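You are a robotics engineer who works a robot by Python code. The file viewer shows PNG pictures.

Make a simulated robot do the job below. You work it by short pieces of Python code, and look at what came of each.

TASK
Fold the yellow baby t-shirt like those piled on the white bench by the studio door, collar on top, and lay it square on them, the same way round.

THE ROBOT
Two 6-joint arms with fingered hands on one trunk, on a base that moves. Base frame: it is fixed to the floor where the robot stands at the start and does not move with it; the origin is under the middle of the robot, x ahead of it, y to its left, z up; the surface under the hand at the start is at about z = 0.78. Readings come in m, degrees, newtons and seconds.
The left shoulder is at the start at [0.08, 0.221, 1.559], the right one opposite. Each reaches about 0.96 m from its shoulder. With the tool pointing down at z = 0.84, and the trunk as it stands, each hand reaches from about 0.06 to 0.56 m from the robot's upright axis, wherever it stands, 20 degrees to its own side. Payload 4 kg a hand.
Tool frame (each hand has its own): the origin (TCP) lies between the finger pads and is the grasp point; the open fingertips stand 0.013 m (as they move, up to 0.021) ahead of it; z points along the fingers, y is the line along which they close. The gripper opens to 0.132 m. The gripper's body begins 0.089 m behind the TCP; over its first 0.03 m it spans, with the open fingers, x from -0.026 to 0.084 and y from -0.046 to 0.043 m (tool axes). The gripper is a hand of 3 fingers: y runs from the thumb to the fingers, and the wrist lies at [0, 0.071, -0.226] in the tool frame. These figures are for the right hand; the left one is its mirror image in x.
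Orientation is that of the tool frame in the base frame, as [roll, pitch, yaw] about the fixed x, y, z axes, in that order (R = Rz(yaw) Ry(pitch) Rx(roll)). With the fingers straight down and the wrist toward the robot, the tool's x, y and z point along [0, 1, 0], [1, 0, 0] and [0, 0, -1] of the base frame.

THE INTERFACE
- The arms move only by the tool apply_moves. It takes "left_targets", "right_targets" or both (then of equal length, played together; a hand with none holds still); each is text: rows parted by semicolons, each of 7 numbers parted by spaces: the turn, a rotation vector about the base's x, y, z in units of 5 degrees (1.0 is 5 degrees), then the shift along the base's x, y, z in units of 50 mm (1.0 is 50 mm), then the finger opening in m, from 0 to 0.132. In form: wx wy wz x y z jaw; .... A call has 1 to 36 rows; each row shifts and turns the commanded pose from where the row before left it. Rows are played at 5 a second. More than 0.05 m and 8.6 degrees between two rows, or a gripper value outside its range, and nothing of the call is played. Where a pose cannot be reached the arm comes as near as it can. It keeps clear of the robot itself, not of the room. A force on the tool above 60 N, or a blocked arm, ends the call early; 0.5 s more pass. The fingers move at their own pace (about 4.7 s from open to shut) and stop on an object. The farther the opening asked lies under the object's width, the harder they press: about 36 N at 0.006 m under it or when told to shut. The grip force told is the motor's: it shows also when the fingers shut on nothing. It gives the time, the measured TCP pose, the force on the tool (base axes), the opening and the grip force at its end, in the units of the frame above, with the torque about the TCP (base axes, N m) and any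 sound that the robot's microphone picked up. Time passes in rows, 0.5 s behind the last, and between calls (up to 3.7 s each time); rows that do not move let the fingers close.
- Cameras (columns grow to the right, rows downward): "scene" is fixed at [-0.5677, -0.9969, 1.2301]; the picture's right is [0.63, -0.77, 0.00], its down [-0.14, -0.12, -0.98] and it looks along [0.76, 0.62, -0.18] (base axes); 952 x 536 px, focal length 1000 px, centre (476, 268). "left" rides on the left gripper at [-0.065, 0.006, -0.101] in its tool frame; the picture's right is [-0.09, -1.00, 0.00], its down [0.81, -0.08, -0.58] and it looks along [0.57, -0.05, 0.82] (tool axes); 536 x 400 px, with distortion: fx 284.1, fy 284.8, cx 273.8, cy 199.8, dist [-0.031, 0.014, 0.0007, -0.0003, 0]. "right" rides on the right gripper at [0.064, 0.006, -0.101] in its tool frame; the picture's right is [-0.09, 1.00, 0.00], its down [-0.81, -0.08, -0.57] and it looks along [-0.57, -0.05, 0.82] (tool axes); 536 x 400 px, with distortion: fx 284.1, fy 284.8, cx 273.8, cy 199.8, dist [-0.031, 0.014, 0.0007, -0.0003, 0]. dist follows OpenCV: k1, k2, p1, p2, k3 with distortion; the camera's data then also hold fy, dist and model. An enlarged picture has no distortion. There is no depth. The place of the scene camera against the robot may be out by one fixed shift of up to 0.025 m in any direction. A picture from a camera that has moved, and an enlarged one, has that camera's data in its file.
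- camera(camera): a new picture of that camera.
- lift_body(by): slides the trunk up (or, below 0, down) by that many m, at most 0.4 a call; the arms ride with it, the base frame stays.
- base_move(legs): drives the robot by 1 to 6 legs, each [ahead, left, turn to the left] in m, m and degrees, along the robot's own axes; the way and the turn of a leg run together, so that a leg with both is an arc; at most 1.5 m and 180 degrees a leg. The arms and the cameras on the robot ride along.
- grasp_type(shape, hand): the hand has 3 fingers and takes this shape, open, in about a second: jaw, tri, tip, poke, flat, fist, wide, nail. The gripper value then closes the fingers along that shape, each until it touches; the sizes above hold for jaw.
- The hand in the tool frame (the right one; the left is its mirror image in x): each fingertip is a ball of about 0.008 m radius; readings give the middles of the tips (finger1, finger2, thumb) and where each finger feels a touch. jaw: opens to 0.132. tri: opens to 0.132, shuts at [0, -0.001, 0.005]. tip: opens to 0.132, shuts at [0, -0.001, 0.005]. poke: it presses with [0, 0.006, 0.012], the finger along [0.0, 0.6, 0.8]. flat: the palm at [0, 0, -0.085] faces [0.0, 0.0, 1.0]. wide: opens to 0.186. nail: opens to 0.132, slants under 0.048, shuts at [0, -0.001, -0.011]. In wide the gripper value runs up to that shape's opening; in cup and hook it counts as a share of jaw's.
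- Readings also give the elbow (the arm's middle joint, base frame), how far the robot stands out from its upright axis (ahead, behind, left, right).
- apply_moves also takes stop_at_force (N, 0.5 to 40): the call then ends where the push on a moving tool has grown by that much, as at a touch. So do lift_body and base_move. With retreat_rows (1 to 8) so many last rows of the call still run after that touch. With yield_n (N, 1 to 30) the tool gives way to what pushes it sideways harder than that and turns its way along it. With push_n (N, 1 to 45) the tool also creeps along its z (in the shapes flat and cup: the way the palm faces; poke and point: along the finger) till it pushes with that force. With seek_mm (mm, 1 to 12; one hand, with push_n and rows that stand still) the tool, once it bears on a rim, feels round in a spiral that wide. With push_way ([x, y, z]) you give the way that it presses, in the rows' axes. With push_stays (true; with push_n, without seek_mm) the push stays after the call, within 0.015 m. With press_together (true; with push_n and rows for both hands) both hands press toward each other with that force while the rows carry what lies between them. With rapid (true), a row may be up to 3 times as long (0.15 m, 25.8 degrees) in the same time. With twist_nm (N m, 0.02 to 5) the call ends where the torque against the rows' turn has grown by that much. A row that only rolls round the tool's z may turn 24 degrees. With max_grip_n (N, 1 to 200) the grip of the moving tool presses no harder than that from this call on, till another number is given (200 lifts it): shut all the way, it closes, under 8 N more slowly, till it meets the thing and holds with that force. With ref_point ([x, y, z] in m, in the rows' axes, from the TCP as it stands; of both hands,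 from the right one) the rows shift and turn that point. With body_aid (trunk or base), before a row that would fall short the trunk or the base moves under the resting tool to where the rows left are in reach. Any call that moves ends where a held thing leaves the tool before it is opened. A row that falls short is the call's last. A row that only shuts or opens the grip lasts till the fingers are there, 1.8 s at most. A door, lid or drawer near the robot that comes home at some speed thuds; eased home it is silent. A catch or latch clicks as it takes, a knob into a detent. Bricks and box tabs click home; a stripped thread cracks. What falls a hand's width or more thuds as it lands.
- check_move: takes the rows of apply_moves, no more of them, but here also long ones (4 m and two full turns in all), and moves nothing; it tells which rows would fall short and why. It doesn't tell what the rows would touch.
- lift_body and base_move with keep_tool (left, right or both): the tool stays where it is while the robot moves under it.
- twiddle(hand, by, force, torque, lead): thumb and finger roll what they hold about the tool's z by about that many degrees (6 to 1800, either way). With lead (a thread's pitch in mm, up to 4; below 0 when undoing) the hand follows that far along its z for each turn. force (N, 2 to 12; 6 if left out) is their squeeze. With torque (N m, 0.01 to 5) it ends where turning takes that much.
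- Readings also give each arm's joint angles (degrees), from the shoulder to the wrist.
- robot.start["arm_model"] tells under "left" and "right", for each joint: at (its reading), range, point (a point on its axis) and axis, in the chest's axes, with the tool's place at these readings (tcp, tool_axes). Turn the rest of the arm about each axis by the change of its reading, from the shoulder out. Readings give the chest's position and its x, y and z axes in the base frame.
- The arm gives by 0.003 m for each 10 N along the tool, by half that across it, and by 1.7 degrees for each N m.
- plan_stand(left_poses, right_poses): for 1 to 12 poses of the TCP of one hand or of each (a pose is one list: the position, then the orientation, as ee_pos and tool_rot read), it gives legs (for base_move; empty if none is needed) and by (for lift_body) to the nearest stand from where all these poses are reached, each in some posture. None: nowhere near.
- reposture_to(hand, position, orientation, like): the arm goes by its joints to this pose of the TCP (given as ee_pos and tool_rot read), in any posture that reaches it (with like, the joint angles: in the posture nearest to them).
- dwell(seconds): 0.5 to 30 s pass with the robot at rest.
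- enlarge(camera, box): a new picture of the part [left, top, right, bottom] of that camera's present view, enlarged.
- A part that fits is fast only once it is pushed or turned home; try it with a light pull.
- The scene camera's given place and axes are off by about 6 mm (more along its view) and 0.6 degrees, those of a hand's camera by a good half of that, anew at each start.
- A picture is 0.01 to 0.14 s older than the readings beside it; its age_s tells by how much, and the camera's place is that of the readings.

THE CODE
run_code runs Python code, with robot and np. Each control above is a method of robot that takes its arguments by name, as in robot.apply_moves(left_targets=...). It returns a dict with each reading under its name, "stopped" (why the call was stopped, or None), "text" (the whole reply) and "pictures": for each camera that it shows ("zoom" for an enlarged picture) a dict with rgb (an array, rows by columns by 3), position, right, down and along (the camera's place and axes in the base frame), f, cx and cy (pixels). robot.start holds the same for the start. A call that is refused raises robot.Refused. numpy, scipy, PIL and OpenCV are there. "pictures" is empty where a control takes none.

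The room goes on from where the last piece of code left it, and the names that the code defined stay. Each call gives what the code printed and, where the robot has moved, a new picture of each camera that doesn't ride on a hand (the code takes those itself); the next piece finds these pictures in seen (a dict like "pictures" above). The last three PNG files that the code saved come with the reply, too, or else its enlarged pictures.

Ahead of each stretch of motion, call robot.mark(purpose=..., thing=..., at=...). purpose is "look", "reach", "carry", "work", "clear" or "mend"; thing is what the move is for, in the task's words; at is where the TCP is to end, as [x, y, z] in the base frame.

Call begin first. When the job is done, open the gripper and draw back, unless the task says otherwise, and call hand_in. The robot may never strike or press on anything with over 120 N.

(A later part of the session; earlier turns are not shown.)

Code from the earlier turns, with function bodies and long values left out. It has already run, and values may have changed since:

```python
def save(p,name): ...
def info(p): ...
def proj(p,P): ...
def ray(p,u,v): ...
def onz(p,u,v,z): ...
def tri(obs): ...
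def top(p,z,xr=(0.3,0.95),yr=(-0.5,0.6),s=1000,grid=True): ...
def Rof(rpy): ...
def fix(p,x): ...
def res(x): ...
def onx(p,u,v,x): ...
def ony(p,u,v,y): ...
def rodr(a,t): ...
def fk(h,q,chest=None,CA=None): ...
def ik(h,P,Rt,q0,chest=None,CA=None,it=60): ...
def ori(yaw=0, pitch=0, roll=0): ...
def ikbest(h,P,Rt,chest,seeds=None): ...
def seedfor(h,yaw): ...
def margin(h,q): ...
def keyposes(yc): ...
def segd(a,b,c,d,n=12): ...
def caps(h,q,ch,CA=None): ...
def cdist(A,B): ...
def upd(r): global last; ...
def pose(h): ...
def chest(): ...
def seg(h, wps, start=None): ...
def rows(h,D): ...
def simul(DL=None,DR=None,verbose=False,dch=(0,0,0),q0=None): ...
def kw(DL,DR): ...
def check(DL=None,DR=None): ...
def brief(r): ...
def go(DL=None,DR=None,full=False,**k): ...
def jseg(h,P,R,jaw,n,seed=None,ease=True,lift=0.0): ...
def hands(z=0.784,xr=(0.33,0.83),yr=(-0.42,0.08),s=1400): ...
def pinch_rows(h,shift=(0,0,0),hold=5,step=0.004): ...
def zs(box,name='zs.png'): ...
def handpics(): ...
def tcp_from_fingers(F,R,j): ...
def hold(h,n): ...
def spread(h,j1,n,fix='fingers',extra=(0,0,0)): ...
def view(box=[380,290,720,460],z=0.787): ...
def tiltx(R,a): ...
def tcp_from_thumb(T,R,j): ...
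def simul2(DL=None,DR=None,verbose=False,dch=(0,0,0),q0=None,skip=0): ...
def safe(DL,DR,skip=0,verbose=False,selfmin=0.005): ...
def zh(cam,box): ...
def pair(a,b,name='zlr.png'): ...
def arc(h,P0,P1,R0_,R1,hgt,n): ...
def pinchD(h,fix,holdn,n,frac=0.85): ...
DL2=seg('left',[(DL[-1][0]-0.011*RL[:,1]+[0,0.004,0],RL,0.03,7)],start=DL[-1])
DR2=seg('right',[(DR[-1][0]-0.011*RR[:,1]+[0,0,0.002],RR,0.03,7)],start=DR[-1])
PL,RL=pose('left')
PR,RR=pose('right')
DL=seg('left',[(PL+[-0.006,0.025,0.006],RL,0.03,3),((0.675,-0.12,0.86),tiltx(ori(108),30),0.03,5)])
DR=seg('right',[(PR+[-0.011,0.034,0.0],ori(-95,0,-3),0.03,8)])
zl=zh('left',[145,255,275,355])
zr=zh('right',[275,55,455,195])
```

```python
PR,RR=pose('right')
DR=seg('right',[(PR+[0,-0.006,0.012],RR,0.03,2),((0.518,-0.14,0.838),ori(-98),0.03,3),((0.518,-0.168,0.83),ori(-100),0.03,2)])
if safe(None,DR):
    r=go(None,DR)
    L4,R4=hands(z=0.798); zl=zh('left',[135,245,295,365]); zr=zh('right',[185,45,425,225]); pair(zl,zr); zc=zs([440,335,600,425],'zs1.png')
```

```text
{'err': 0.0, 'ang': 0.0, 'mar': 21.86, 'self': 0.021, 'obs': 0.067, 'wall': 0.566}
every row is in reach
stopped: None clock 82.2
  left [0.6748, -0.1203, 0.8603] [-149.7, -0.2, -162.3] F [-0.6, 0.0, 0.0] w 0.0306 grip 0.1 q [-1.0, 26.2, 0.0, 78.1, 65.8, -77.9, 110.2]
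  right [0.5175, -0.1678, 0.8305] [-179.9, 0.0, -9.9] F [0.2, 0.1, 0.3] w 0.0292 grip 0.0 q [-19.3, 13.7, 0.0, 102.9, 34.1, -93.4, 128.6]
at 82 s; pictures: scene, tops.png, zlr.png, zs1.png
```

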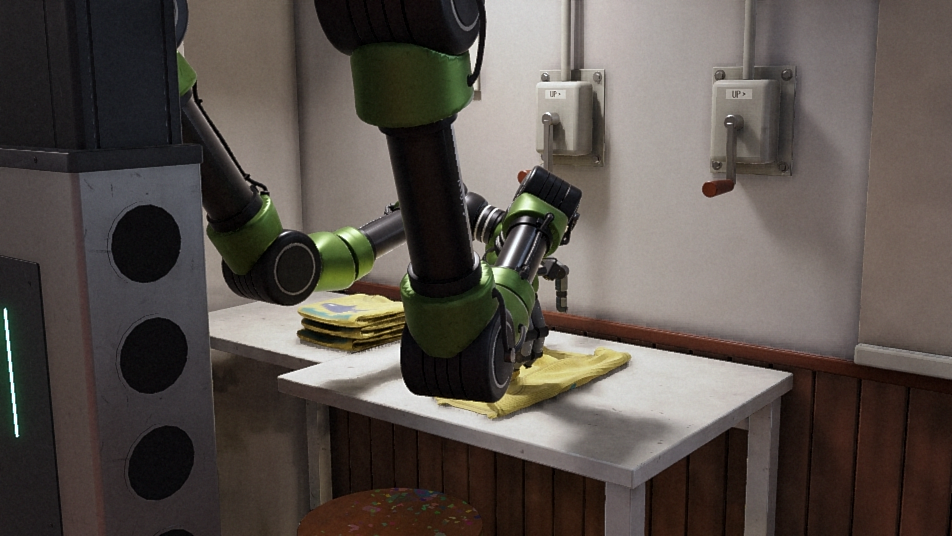

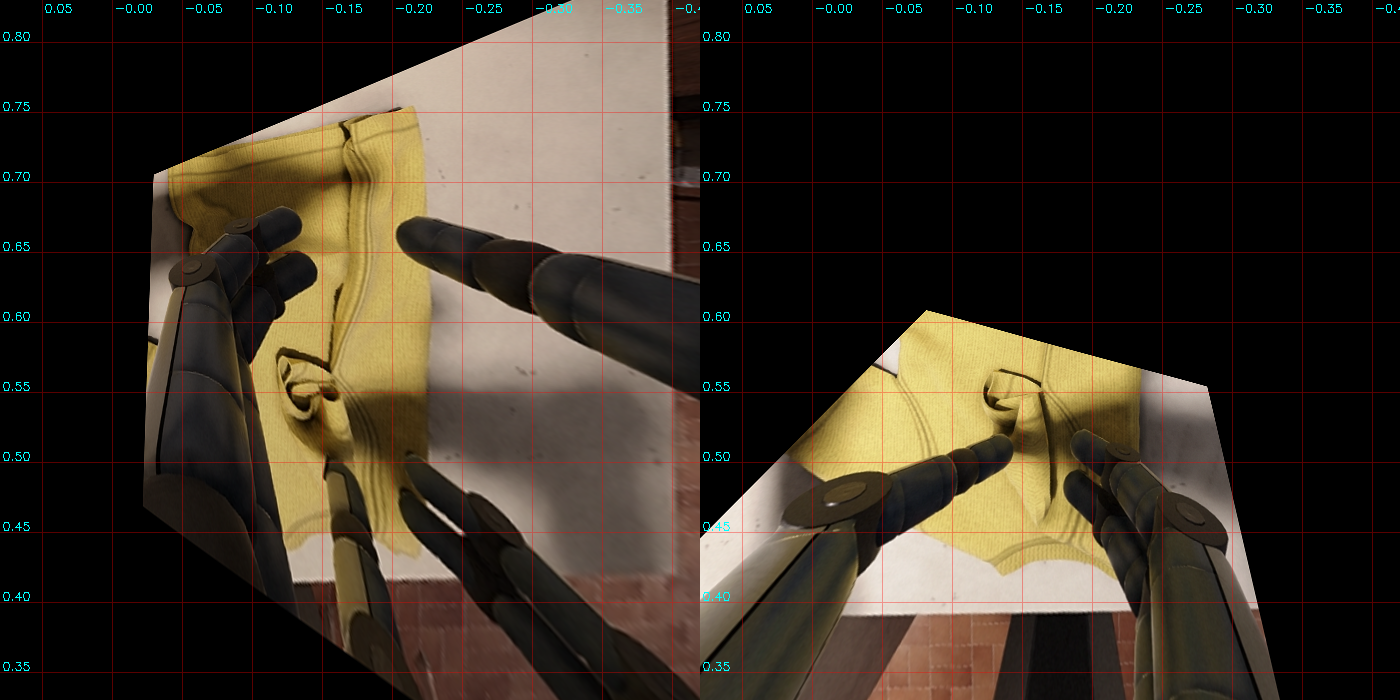

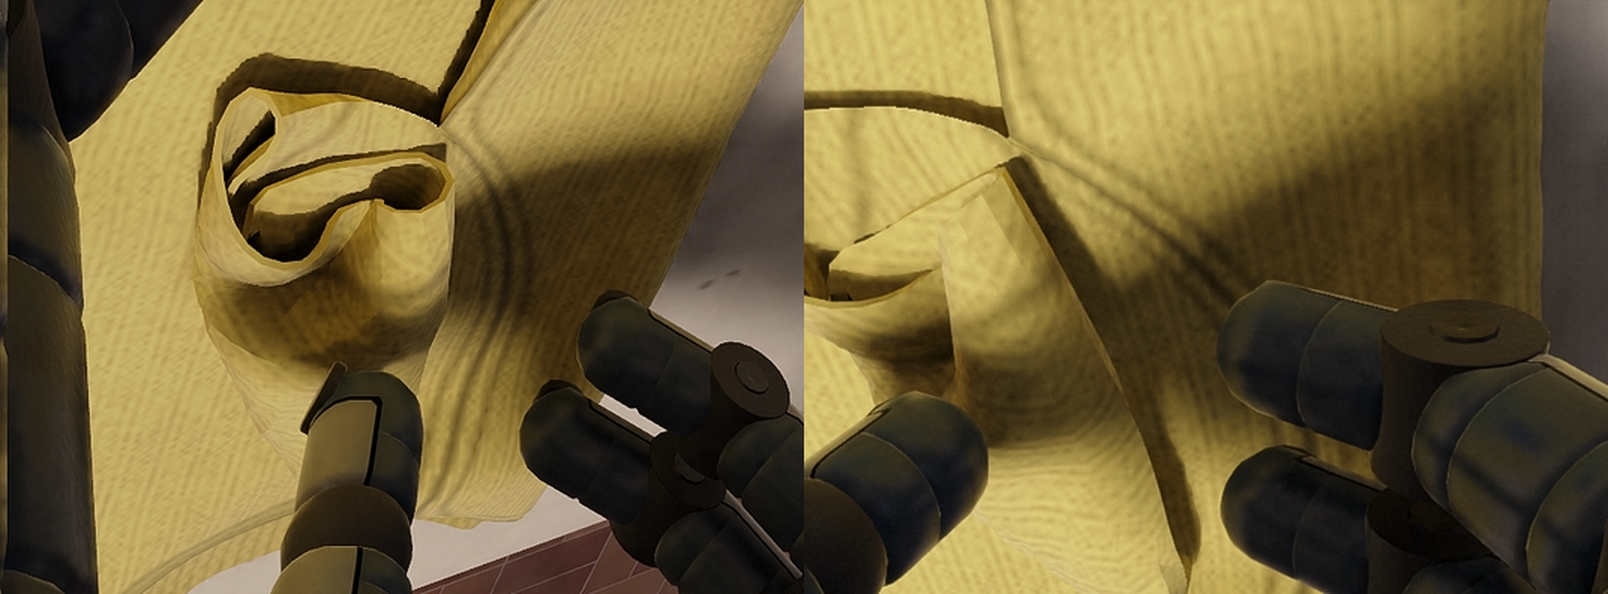

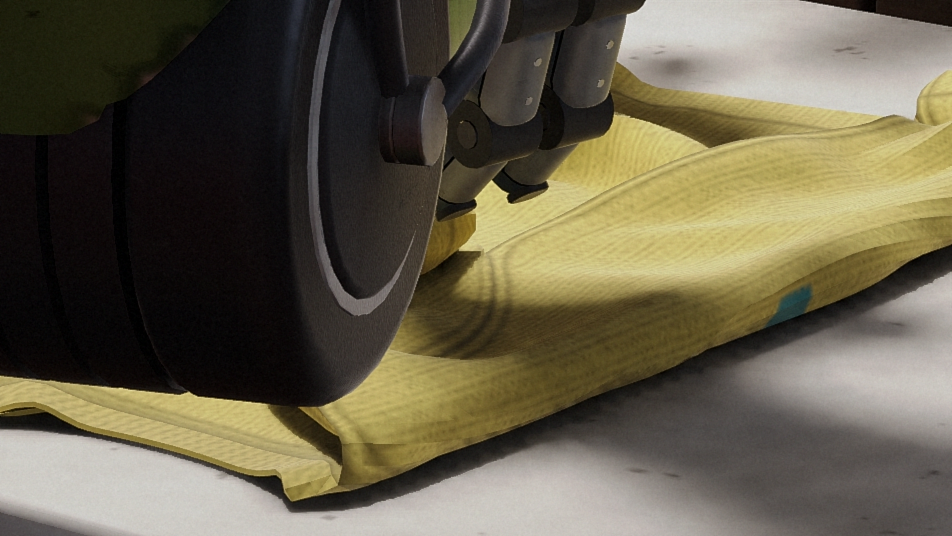

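```python
def tcp_from_fing(F,R,j): return np.array(F)-R@np.array([0,j/2+0.008,0.005])
Rs=ori(-85,0,20); j=0.052
DR=seg('right',[(tcp_from_fing((0.527,-0.193,0.812),Rs,j),Rs,j,4),(tcp_from_fing((0.527,-0.188,0.8005),Rs,j),Rs,j,2),(tcp_from_fing((0.517,-0.135,0.8005),Rs,j),Rs,j,7)])
DR2=seg('right',[(tcp_from_fing((0.492,-0.085,0.8005),Rs,j),Rs,j,6)],start=DR[-1])
if safe(None,DR+DR2,verbose=True):
    robot.mark(purpose='mend',thing='rolled right sleeve of the yellow t-shirt',at=list(DR2[-1][0]))
    r=go(None,DR)
    L4,R4=hands(z=0.798); zl=zh('left',[115,245,275,365]); zr=zh('right',[205,45,445,225]); pair(zl,zr)
```

```text
0  r e0.000 a0.0 [-17  14 101  41 -93 123] self 0.063 obs 0.068
1  r e0.000 a0.0 [-14  13 100  47 -93 118] self 0.063 obs 0.068
2  r e0.000 a0.0 [-12  13  98  54 -93 113] self 0.063 obs 0.068
3  r e0.000 a0.0 [-10  14  96  60 -94 108] self 0.063 obs 0.068
4  r e0.000 a0.0 [-10  13  95  60 -94 107] self 0.060 obs 0.068
5  r e0.000 a0.0 [-11  13  94  59 -93 107] self 0.056 obs 0.068
6  r e0.000 a0.0 [-12  13  94  59 -92 107] self 0.052 obs 0.068
7  r e0.000 a0.0 [-12  13  94  59 -91 108] self 0.048 obs 0.068
8  r e0.000 a0.0 [-13  13  94  59 -91 108] self 0.044 obs 0.068
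9  r e0.000 a0.0 [-14  14  94  58 -90 108] self 0.041 obs 0.068
10  r e0.000 a0.0 [-15  14  94  58 -89 109] self 0.038 obs 0.068
11  r e0.000 a0.0 [-16  14  94  58 -88 109] self 0.035 obs 0.068
12  r e0.000 a0.0 [-17  14  94  57 -87 110] self 0.033 obs 0.068
13  r e0.000 a0.0 [-18  14  94  57 -87 110] self 0.033 obs 0.068
14  r e0.000 a0.0 [-20  13  94  57 -86 111] self 0.034 obs 0.068
15  r e0.000 a0.0 [-21  13  94  56 -85 112] self 0.036 obs 0.068
16  r e0.000 a0.0 [-22  13  94  56 -84 112] self 0.038 obs 0.068
17  r e0.000 a0.0 [-23  13  95  55 -83 113] self 0.041 obs 0.068
18  r e0.000 a0.0 [-24  13  95  55 -82 114] self 0.044 obs 0.068
{'err': 0.0, 'ang': 0.001, 'mar': 20.58, 'self': 0.033, 'obs': 0.068, 'wall': 0.58}
every row is in reach
stopped: None clock 85.2
  left [0.6749, -0.1201, 0.8603] [-149.7, -0.2, -162.3] F [-0.6, 0.1, 0.1] w 0.0306 grip 0.0 q [-1.0, 26.2, 0.0, 78.1, 65.8, -77.9, 110.2]
  right [0.5145, -0.1048, 0.8162] [-160.1, -1.8, 4.7] F [-0.3, 0.2, 0.5] w 0.0515 grip 0.0 q [-17.5, 13.2, 0.0, 94.6, 57.2, -87.4, 110.2]
at 85 s; pictures: scene, hands.png, tops.png, zlr.png
```

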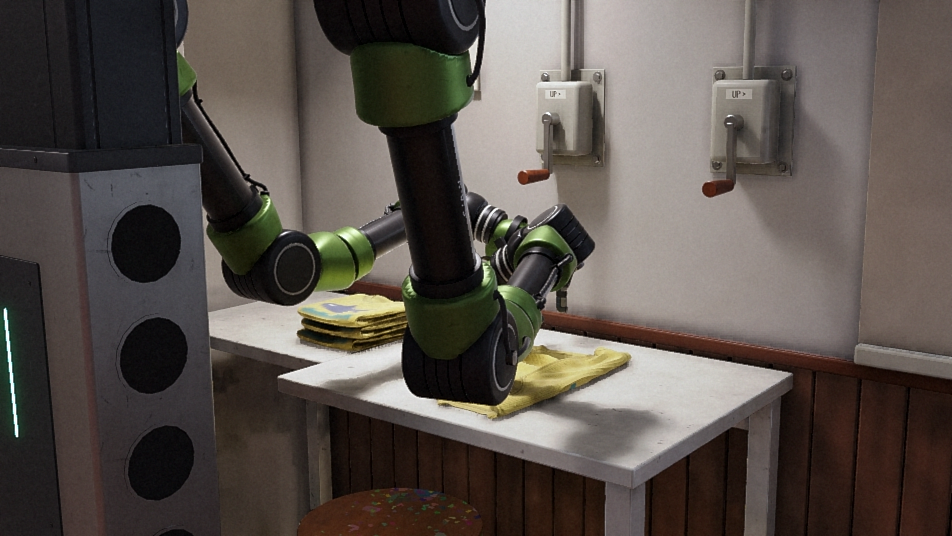

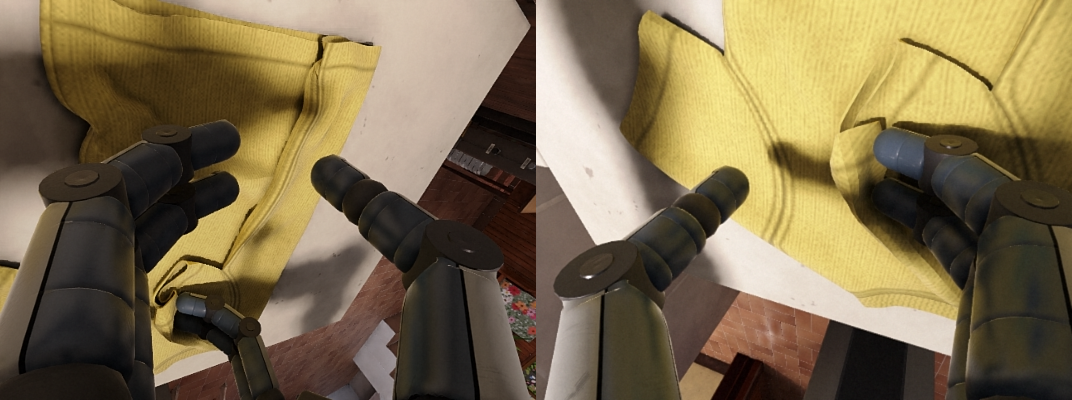

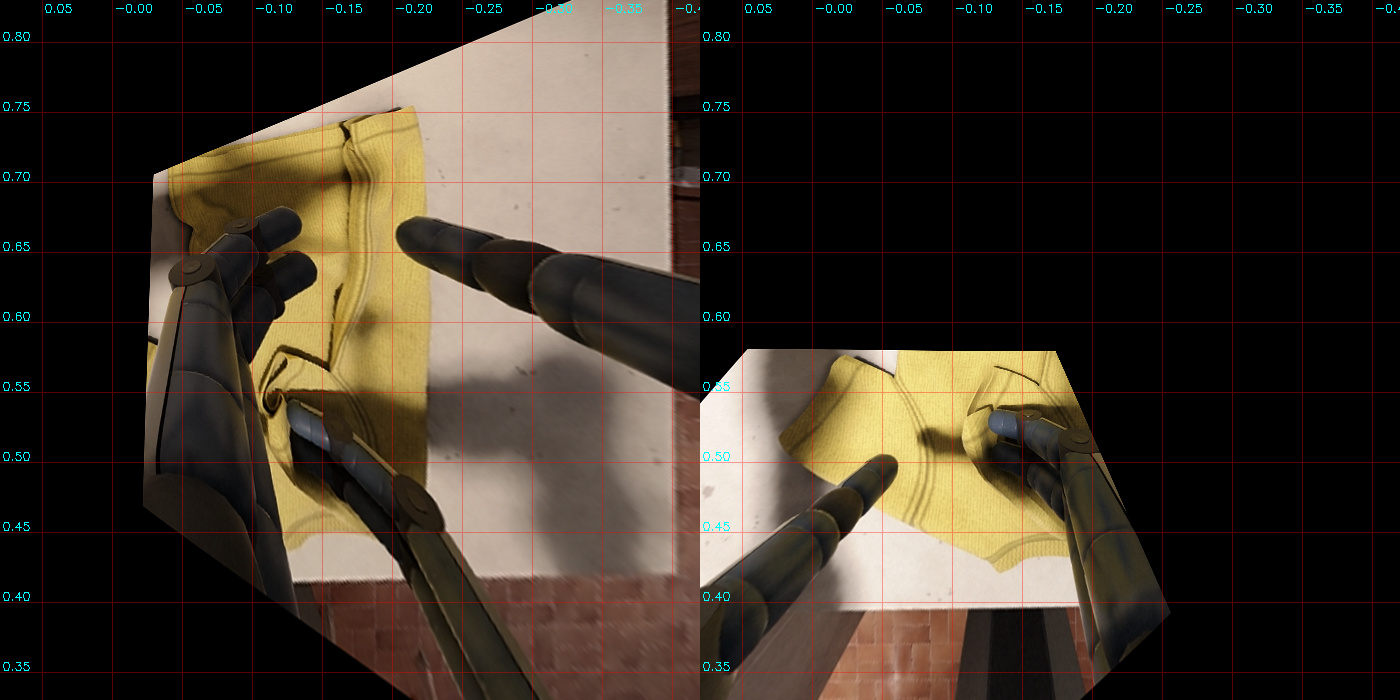

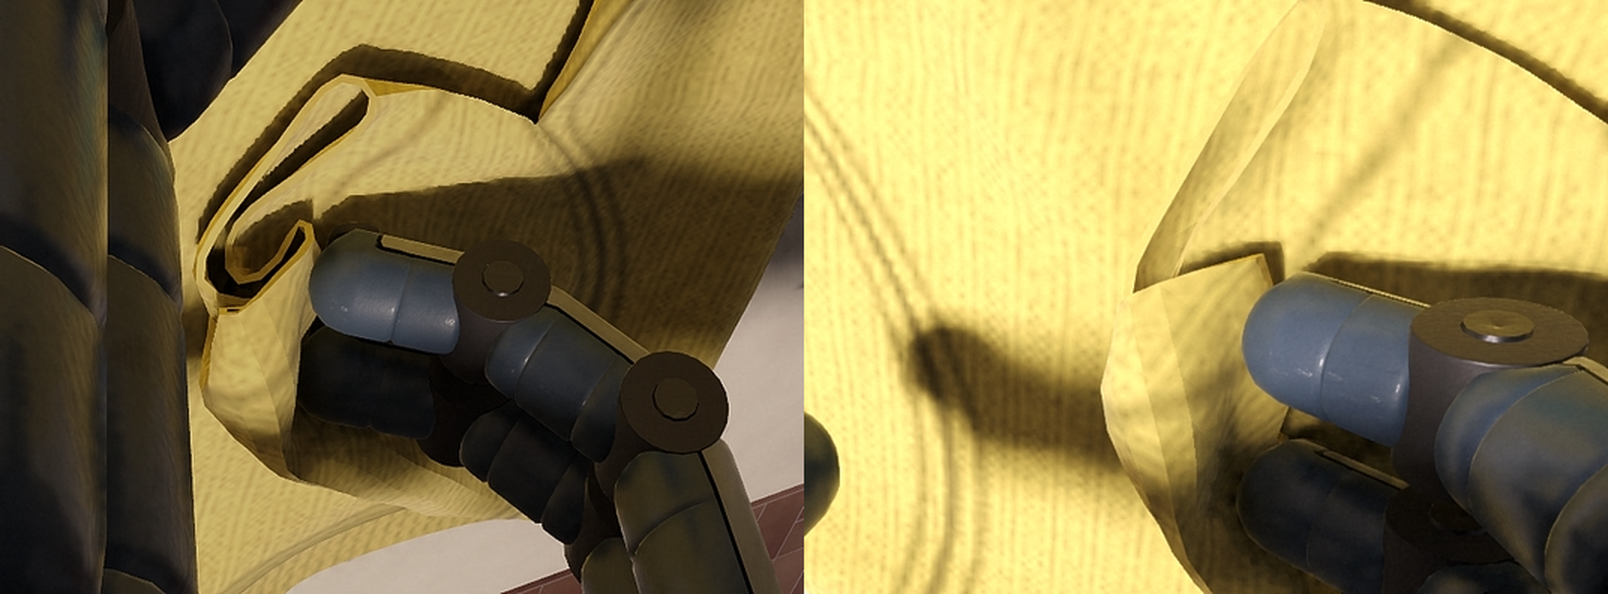

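```python
DR=seg('right',[(tcp_from_fing((0.50,-0.095,0.7995),Rs,j),Rs,j,5),(tcp_from_fing((0.488,-0.072,0.802),Rs,j),Rs,j,3),(tcp_from_fing((0.485,-0.07,0.83),Rs,j),Rs,0.045,3)])
if safe(None,DR):
    r=go(None,DR)
    zc=zs([390,320,650,450],'zs1.png'); L4,R4=hands(z=0.79)
```

```text
{'err': 0.0, 'ang': 0.0, 'mar': 28.44, 'self': 0.033, 'obs': 0.068, 'wall': 0.567}
every row is in reach
stopped: None clock 88.1
  left [0.6748, -0.1201, 0.8603] [-149.7, -0.2, -162.3] F [-0.5, 0.1, 0.2] w 0.0306 grip 0.1 q [-1.0, 26.2, 0.0, 78.1, 65.8, -77.9, 110.2]
  right [0.4819, -0.0389, 0.8459] [-160.1, -1.8, 4.7] F [-0.4, 0.1, -0.8] w 0.0439 grip 0.0 q [-26.7, 13.5, 0.0, 99.3, 53.3, -83.2, 119.2]
at 88 s; pictures: scene, zs1.png, hands.png, tops.png
```

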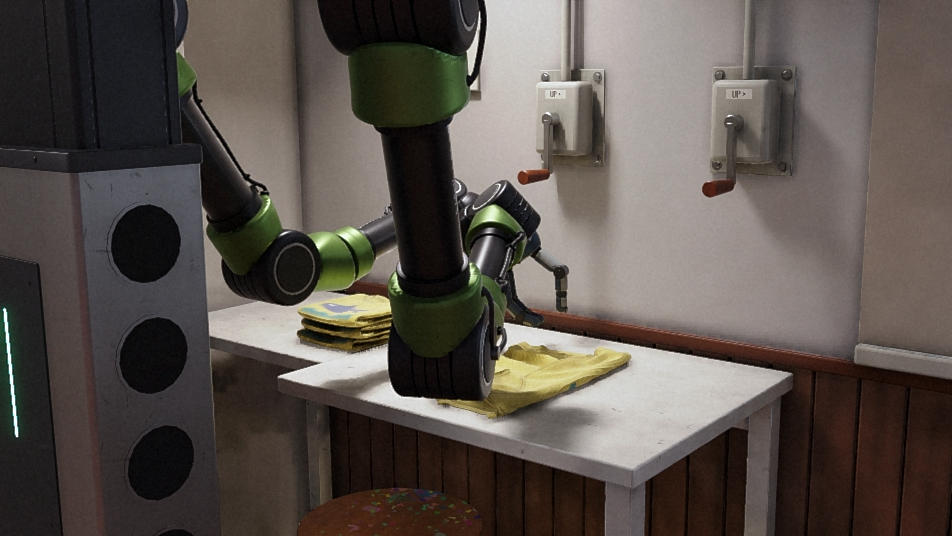

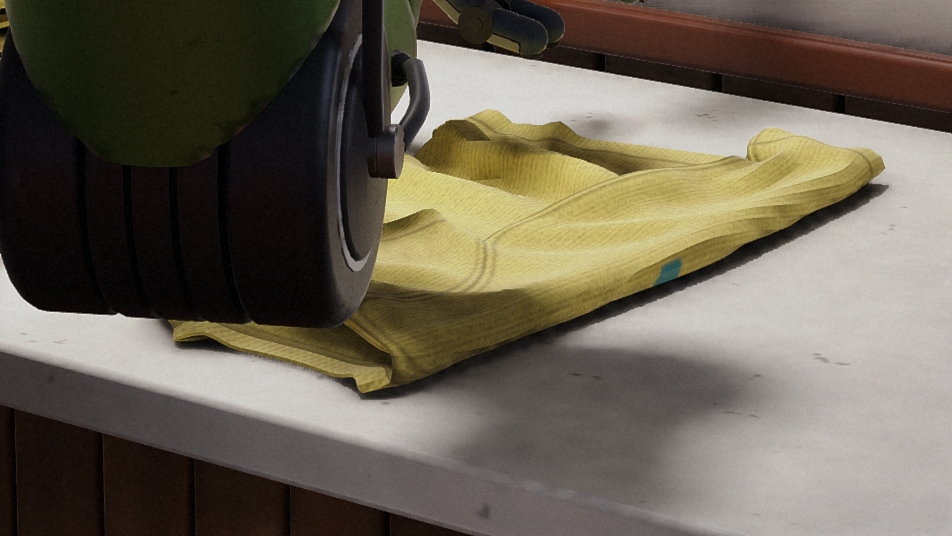

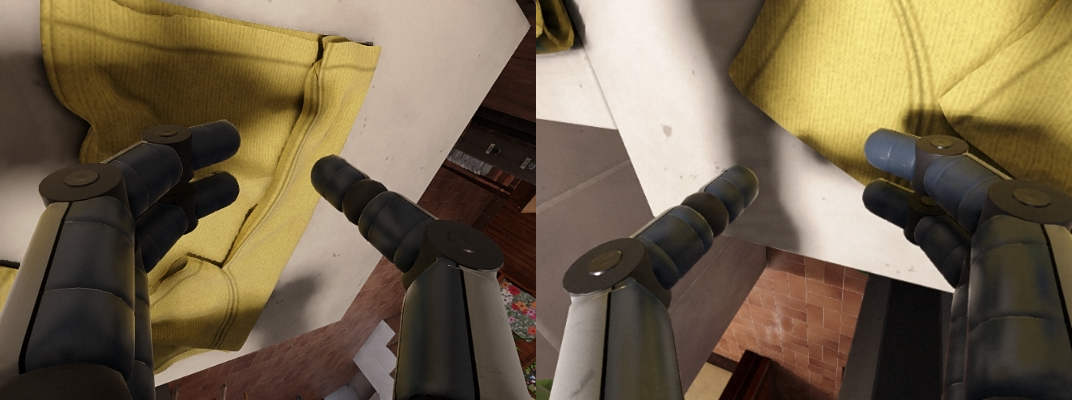

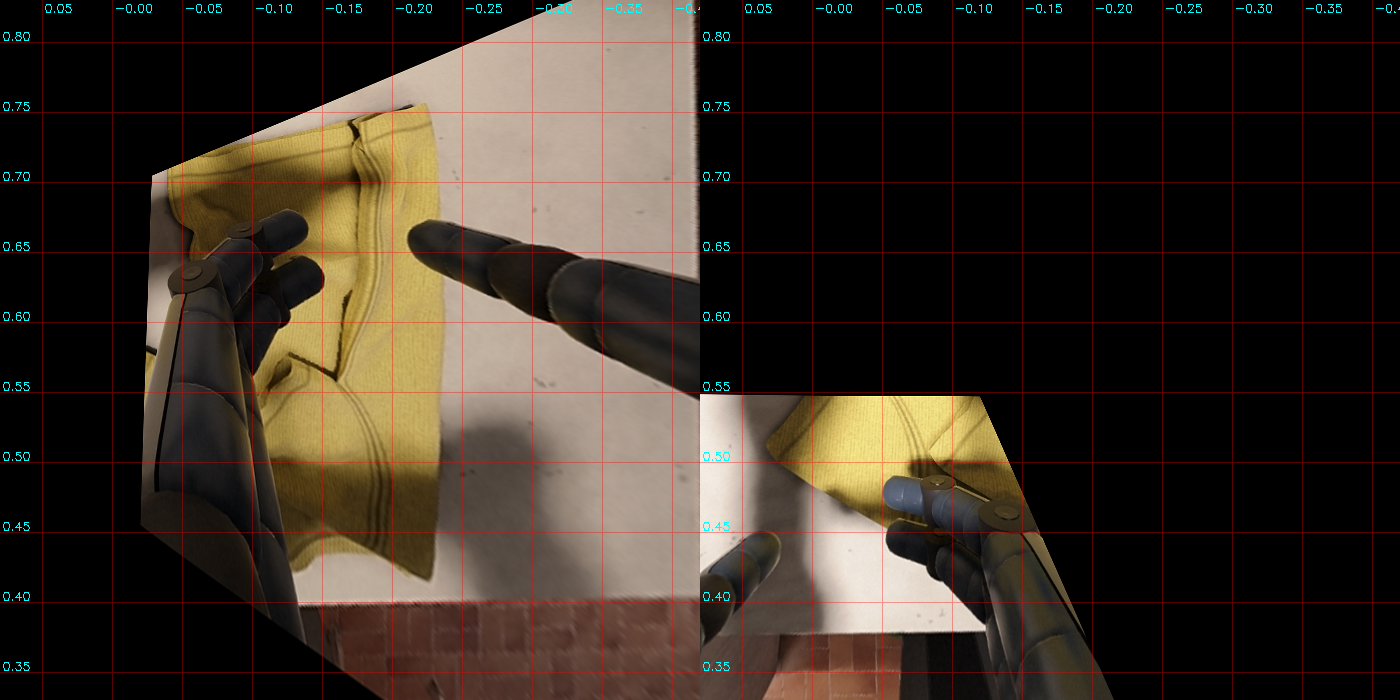

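```python
DL=seg('left',[((0.645,-0.03,0.885),tiltx(ori(106),15),0.028,6),((0.58,0.03,0.885),ori(104),0.026,5),((0.525,0.022,0.865),ori(100),0.024,5)])
DR=seg('right',[((0.50,-0.12,0.865),ori(-95,0,10),0.035,6),((0.59,-0.125,0.87),ori(-104),0.027,5),((0.682,-0.055,0.858),ori(-108),0.022,5)])
if safe(DL,DR,verbose=True):
    robot.mark(purpose='reach',thing='left sleeve and hem corner of the yellow t-shirt',at=[0.525,0.022,0.865])
    r=go(DL,DR)
    zc=zs([390,320,650,450],'zs1.png'); L4,R4=hands(z=0.787,yr=(-0.36,0.14))
```

```text
0  l e0.000 a0.0 [  0  27  78  64 -80 111] r e0.000 a0.0 [-25  14 100  52 -85 121] self 0.045 obs 0.063
1  l e0.000 a0.0 [  1  27  80  61 -83 113] r e0.000 a0.0 [-24  14 101  50 -86 123] self 0.049 obs 0.058
2  l e0.000 a0.0 [  2  27  82  59 -86 114] r e0.000 a0.0 [-23  14 102  49 -87 124] self 0.055 obs 0.055
3  l e0.000 a0.0 [  2  27  84  57 -89 115] r e0.000 a0.0 [-22  14 103  47 -89 126] self 0.064 obs 0.054
4  l e0.000 a0.0 [  3  27  85  55 -92 116] r e0.000 a0.0 [-22  14 104  46 -91 128] self 0.077 obs 0.055
5  l e0.000 a0.0 [  4  28  87  53 -94 117] r e0.000 a0.0 [-21  14 105  44 -92 129] self 0.094 obs 0.057
6  l e0.000 a0.0 [  4  27  89  51 -97 117] r e0.000 a0.0 [-21  17 102  42 -92 130] self 0.079 obs 0.066
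7  l e0.000 a0.0 [   4   26   92   49 -100  118] r e0.000 a0.0 [-21  20  99  39 -92 131] self 0.067 obs 0.075
8  l e0.000 a0.0 [   5   24   95   47 -103  118] r e0.000 a0.0 [-21  22  96  37 -91 131] self 0.063 obs 0.086
9  l e0.000 a0.0 [   5   23   97   44 -106  118] r e0.000 a0.0 [-21  25  92  34 -91 132] self 0.064 obs 0.096
10  l e0.000 a0.0 [   5   22  100   42 -109  118] r e0.000 a0.0 [-21  28  88  32 -90 133] self 0.066 obs 0.107
11  l e0.000 a0.0 [   5   21  101   42 -109  117] r e0.000 a0.0 [-22  31  83  31 -87 133] self 0.055 obs 0.116
12  l e0.000 a0.0 [   5   19  103   43 -110  117] r e0.000 a0.0 [-23  34  77  31 -84 132] self 0.052 obs 0.100
13  l e0.000 a0.0 [   5   17  105   43 -110  117] r e0.000 a0.0 [-23  38  70  30 -81 132] self 0.056 obs 0.079
14  l e0.000 a0.0 [   5   16  107   43 -111  116] r e0.000 a0.0 [-24  42  63  30 -77 131] self 0.062 obs 0.059
15  l e0.000 a0.0 [   5   14  108   43 -111  116] r e0.000 a0.0 [-24  46  54  30 -73 130] self 0.067 obs 0.038
{'err': 0.0, 'ang': 0.001, 'mar': 3.854, 'self': 0.045, 'obs': 0.038, 'wall': 0.71}
every row is in reach
stopped: None clock 92.0
  left [0.5247, 0.0218, 0.8648] [-180.0, 0.3, -169.9] F [0.3, 0.0, 0.2] w 0.0256 grip 0.1 q [4.7, 13.3, 0.0, 109.8, 43.3, -111.3, 115.9]
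  right [0.6828, -0.0549, 0.8583] [179.8, 0.4, -18.0] F [0.0, 0.0, -0.1] w 0.0227 grip 0.1 q [-24.4, 45.6, 0.0, 55.4, 29.7, -74.0, 131.1]
at 92 s; pictures: scene, zs1.png, hands.png, tops.png
```

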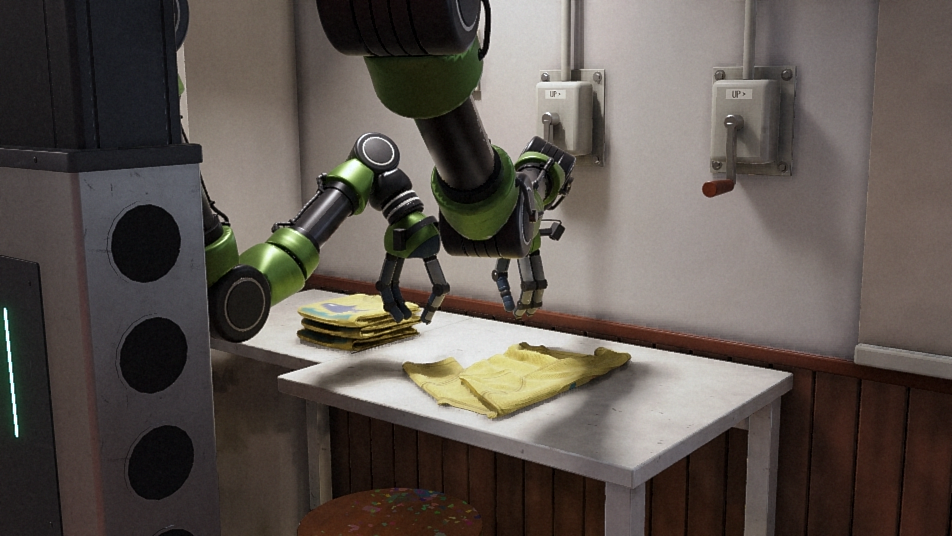

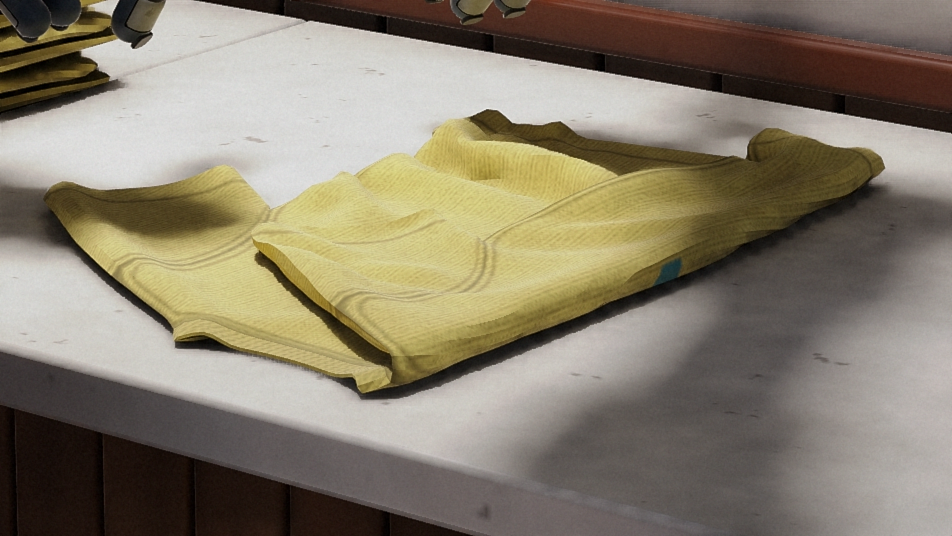

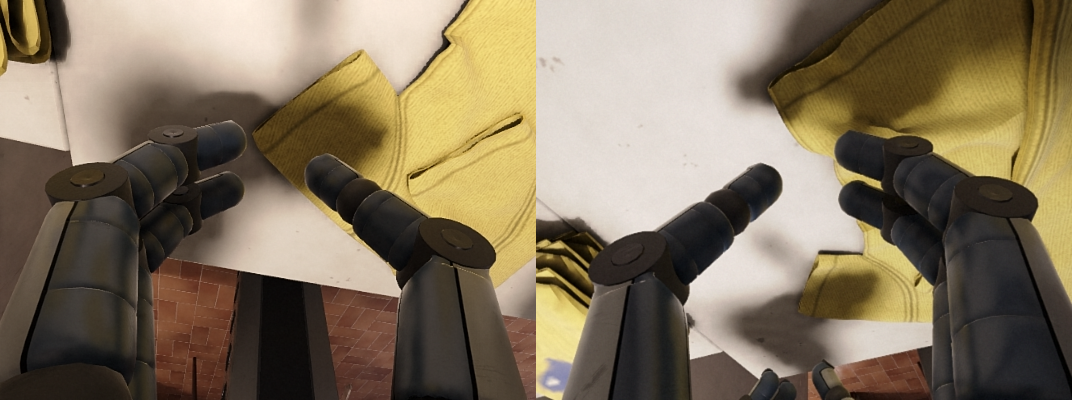

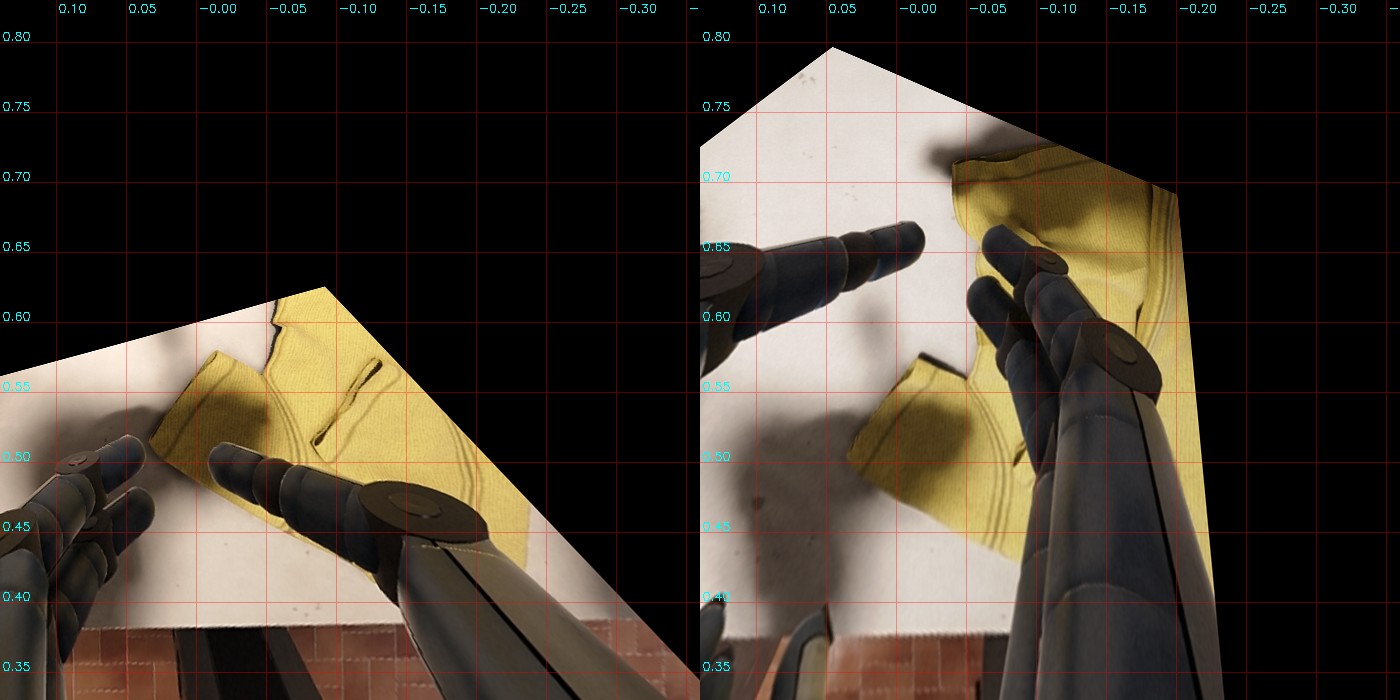

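```python
GL=np.array([0.523,0.017,0.806]); GR=np.array([0.692,-0.050,0.808])
DL=seg('left',[(GL+[0,0,0.02],ori(95),0.033,3),(GL,ori(94),0.033,2)]); DR=seg('right',[(GR+[0,0,0.02],ori(-106),0.022,3),(GR,ori(-106),0.022,2)])
RR1=tiltx(ori(-110),38); print(RR1[:,2])
FLp=seg('left',[((0.523,-0.018,0.818),ori(94),0,4),((0.523,-0.06,0.835),ori(94),0,4),((0.524,-0.125,0.836),ori(94),0,5),((0.525,-0.16,0.822),ori(94),0,3),((0.525,-0.174,0.813),ori(94),0,2)],start=(np.array([0.524,0.003,0.793]),ori(94),0))
FRp=seg('right',[((0.715,-0.053,0.803),tiltx(ori(-110),4),0,4),((0.734,-0.052,0.812),tiltx(ori(-112),10),0,4),((0.736,-0.09,0.82),tiltx(ori(-112),24),0,5),((0.736,-0.115,0.813),tiltx(ori(-111),33),0,3),((0.736,-0.124,0.808),RR1,0,2)],start=(np.array([0.689,-0.059,0.792]),ori(-106),0))
w=simul2(DL+FLp,DR+FRp,True)
if safe(DL,DR) and w['err']<0.003:
    robot.mark(purpose='reach',thing='left sleeve and hem corner of the yellow t-shirt',at=[0.524,0.003,0.793])
    r=go(DL,DR)
    L4,R4=handpics()
```

```text
[ 0.21056863  0.57853255 -0.78801075]
0  l e0.000 a0.0 [   4   13  107   43 -110  113] r e0.000 a0.0 [-24  47  50  31 -71 128] self 0.067 obs 0.037
1  l e0.000 a0.0 [   4   13  105   43 -110  111] r e0.000 a0.0 [-24  48  47  31 -69 126] self 0.066 obs 0.039
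2  l e0.000 a0.0 [   4   12  104   43 -109  108] r e0.000 a0.0 [-24  49  43  32 -67 124] self 0.065 obs 0.042
3  l e0.000 a0.0 [   4   12  103   43 -108  107] r e0.000 a0.0 [-24  50  41  33 -66 123] self 0.064 obs 0.047
4  l e0.000 a0.0 [   4   12  101   42 -107  105] r e0.000 a0.0 [-24  50  38  33 -64 122] self 0.064 obs 0.051
5  l e0.000 a0.0 [   1   11  101   42 -105  106] r e0.000 a0.0 [-23  50  36  35 -62 120] self 0.060 obs 0.060
6  l e0.000 a0.0 [   1   11  101   42 -105  107] r e0.000 a0.0 [-23  51  35  36 -60 120] self 0.063 obs 0.058
7  l e0.000 a0.0 [   0   12  102   42 -106  109] r e0.000 a0.0 [-23  52  33  37 -59 119] self 0.066 obs 0.056
8  l e0.000 a0.0 [  -1   12  103   42 -106  110] r e0.000 a0.0 [-22  53  31  38 -57 119] self 0.070 obs 0.055
9  l e0.000 a0.0 [  -2   12  103   42 -106  111] r e0.000 a0.0 [-22  53  31  39 -56 118] self 0.070 obs 0.058
10  l e0.000 a0.0 [  -3   12  104   41 -105  113] r e0.000 a0.0 [-21  53  30  41 -55 117] self 0.070 obs 0.059
11  l e0.000 a0.0 [  -5   13  104   41 -105  114] r e0.000 a0.0 [-21  53  30  43 -55 116] self 0.071 obs 0.060
12  l e0.000 a0.0 [  -6   13  104   41 -105  115] r e0.000 a0.0 [-21  53  30  44 -54 115] self 0.071 obs 0.061
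13  l e0.000 a0.0 [  -8   13  104   40 -104  116] r e0.000 a0.0 [-19  50  36  47 -55 114] self 0.069 obs 0.072
14  l e0.000 a0.0 [  -9   14  103   40 -103  117] r e0.000 a0.0 [-18  47  40  50 -56 113] self 0.067 obs 0.085
15  l e0.000 a0.0 [ -11   14  103   39 -102  119] r e0.000 a0.0 [-17  45  43  53 -57 111] self 0.064 obs 0.096
16  l e0.000 a0.0 [ -13   15  102   39 -101  120] r e0.000 a0.0 [-15  43  46  56 -57 109] self 0.061 obs 0.093
17  l e0.000 a0.0 [ -14   15  102   38 -100  121] r e0.000 a0.0 [-14  42  48  59 -58 107] self 0.058 obs 0.086
18  l e0.000 a0.0 [-16  15 101  38 -98 121] r e0.000 a0.0 [-13  40  48  64 -58 104] self 0.058 obs 0.080
19  l e0.000 a0.0 [-17  15  99  37 -97 121] r e0.000 a0.0 [-11  39  48  68 -59 100] self 0.059 obs 0.072
20  l e0.000 a0.0 [-18  16  98  37 -95 122] r e0.000 a0.0 [-10  39  48  73 -60  96] self 0.058 obs 0.068
21  l e0.000 a0.0 [-19  16  97  36 -94 122] r e0.000 a0.0 [ -9  38  46  77 -61  92] self 0.058 obs 0.068
22  l e0.000 a0.0 [-20  16  96  36 -93 122] r e0.000 a0.0 [ -8  39  44  80 -62  88] self 0.058 obs 0.070
{'err': 0.0, 'ang': 0.001, 'mar': 4.691, 'self': 0.058, 'obs': 0.037, 'wall': 0.743}
{'err': 0.0, 'ang': 0.001, 'mar': 4.691, 'self': 0.064, 'obs': 0.037, 'wall': 0.723}
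every row is in reach
stopped: None clock 93.6
  left [0.5228, 0.0173, 0.8062] [179.9, -0.3, -176.1] F [0.4, 0.0, 0.4] w 0.0331 grip 0.1 q [4.1, 11.1, 0.0, 102.3, 42.4, -108.0, 105.4]
  right [0.692, -0.0498, 0.8078] [-179.8, -0.3, -16.1] F [-0.3, -0.1, 0.5] w 0.023 grip 0.1 q [-24.4, 48.1, 0.0, 42.2, 32.5, -65.1, 123.2]
at 94 s; pictures: scene, hands.png
```

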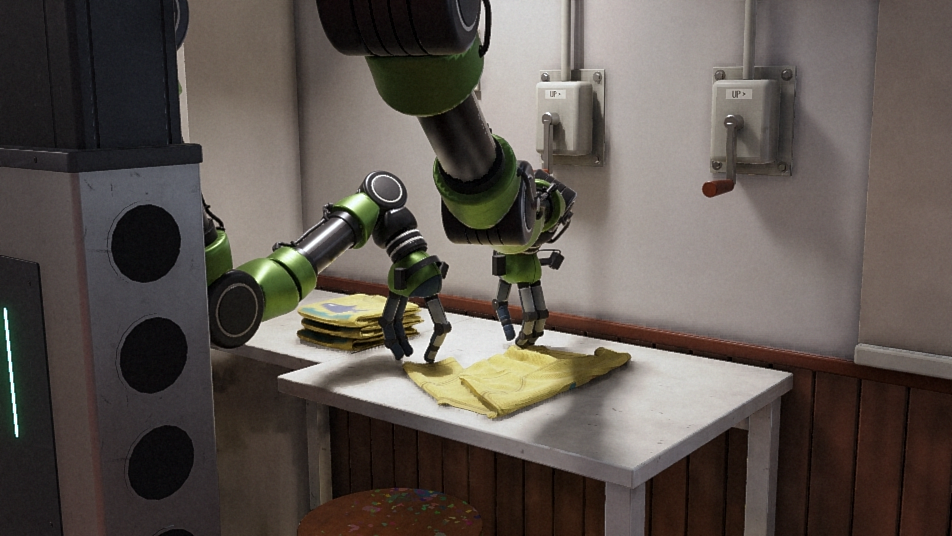

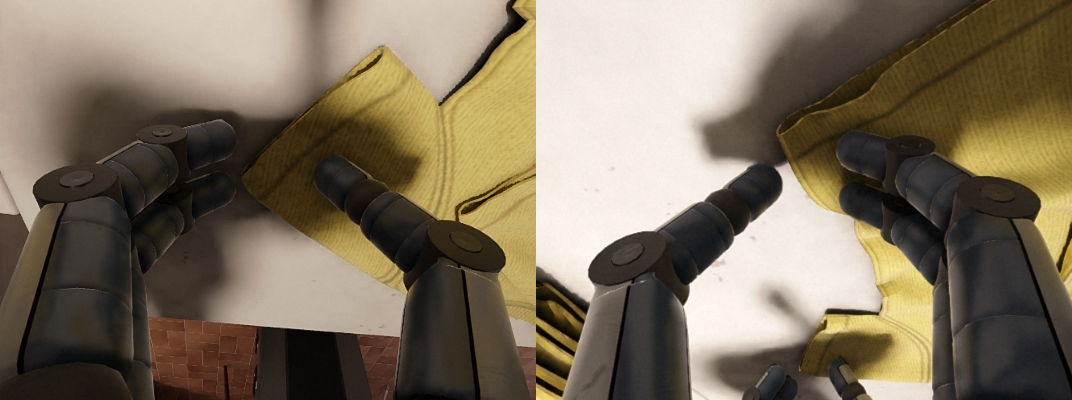

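```python
DL=pinchD('left','thumb',6,6); DR=pinchD('right','fingers',6,6)
r=go(DL,DR,push_n=7)
L4,R4=handpics(); zb=zs([380,310,640,440],'zs1.png'); pair(zh('left',[190,70,370,230]),zh('right',[190,70,370,230]))
```

```text
stopped: None clock 97.0
  left [0.5238, 0.0034, 0.7918] [179.8, -0.2, -176.1] F [1.1, 1.5, 6.9] w 0.0104 grip 36.1 q [2.3, 10.6, 0.0, 100.3, 41.4, -105.0, 105.0]
  right [0.6891, -0.0585, 0.7913] [-179.7, -0.4, -16.2] F [-1.4, 0.6, 6.7] w 0.0126 grip 36.1 q [-23.8, 47.0, 0.0, 41.3, 33.3, -63.6, 121.3]
at 97 s; pictures: scene, hands.png, zs1.png, zlr.png
```

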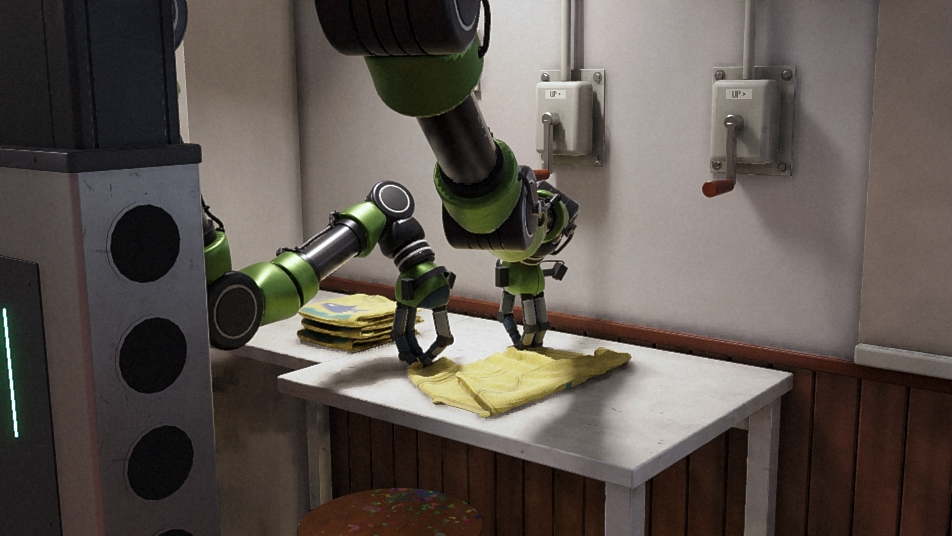

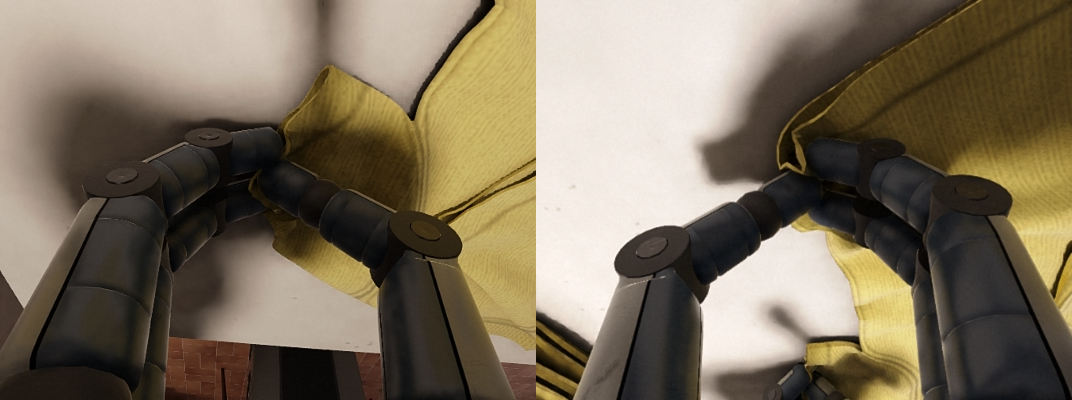

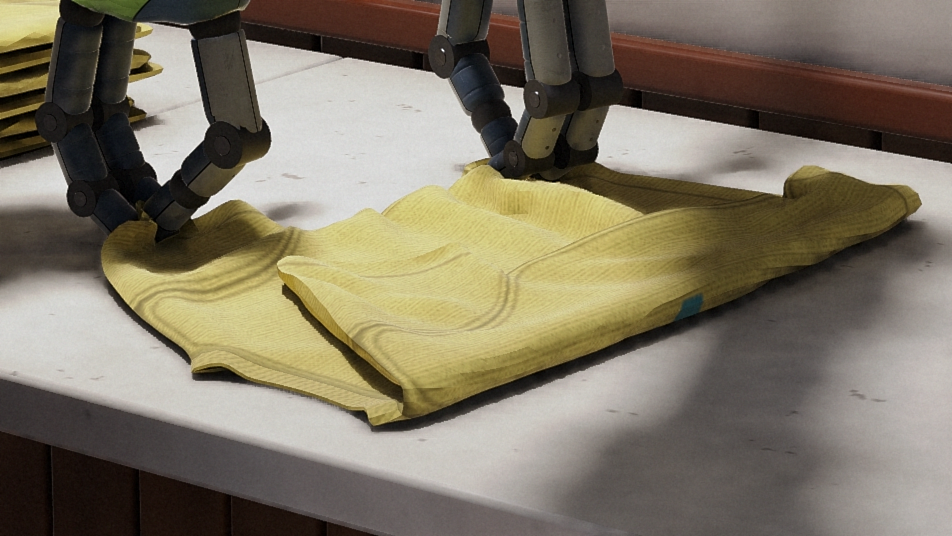

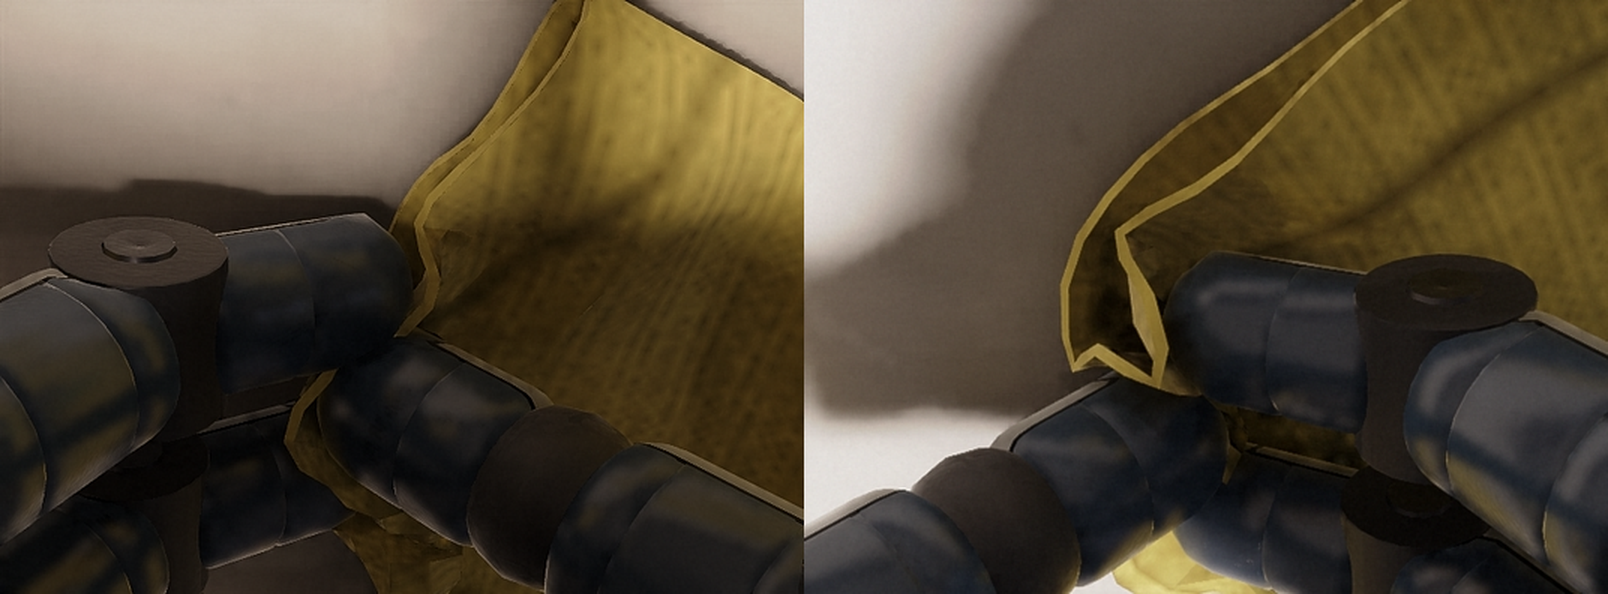

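```python
DL=seg('left',[((0.523,-0.012,0.815),ori(94),0,4),((0.521,-0.052,0.833),ori(94),0,4)])
DR=seg('right',[((0.715,-0.053,0.803),tiltx(ori(-110),4),0,4),((0.733,-0.050,0.811),tiltx(ori(-112),10),0,4)])
if safe(DL,DR):
    robot.mark(purpose='work',thing='fold the left side of the yellow t-shirt in',at=[0.524,-0.16,0.813])
    r=go(DL,DR)
    zb=zs([380,300,660,458],'zs1.png'); L4,R4=hands(z=0.787,yr=(-0.36,0.14))
```

```text
{'err': 0.0, 'ang': 0.001, 'mar': 8.91, 'self': 0.06, 'obs': 0.055, 'wall': 0.742}
every row is in reach
stopped: None clock 99.9
  left [0.5205, -0.0528, 0.8297] [-179.7, -0.1, -176.1] F [0.5, 0.1, 0.3] w 0.0101 grip 36.0 q [-4.9, 11.8, 0.0, 105.4, 41.4, -105.1, 114.3]
  right [0.7324, -0.0511, 0.8079] [-170.1, 0.1, -21.8] F [-0.5, -0.2, 0.1] w 0.0112 grip 36.0 q [-21.0, 51.3, 0.0, 33.6, 43.4, -54.8, 116.6]
at 100 s; pictures: scene, zs1.png, hands.png, tops.png
```

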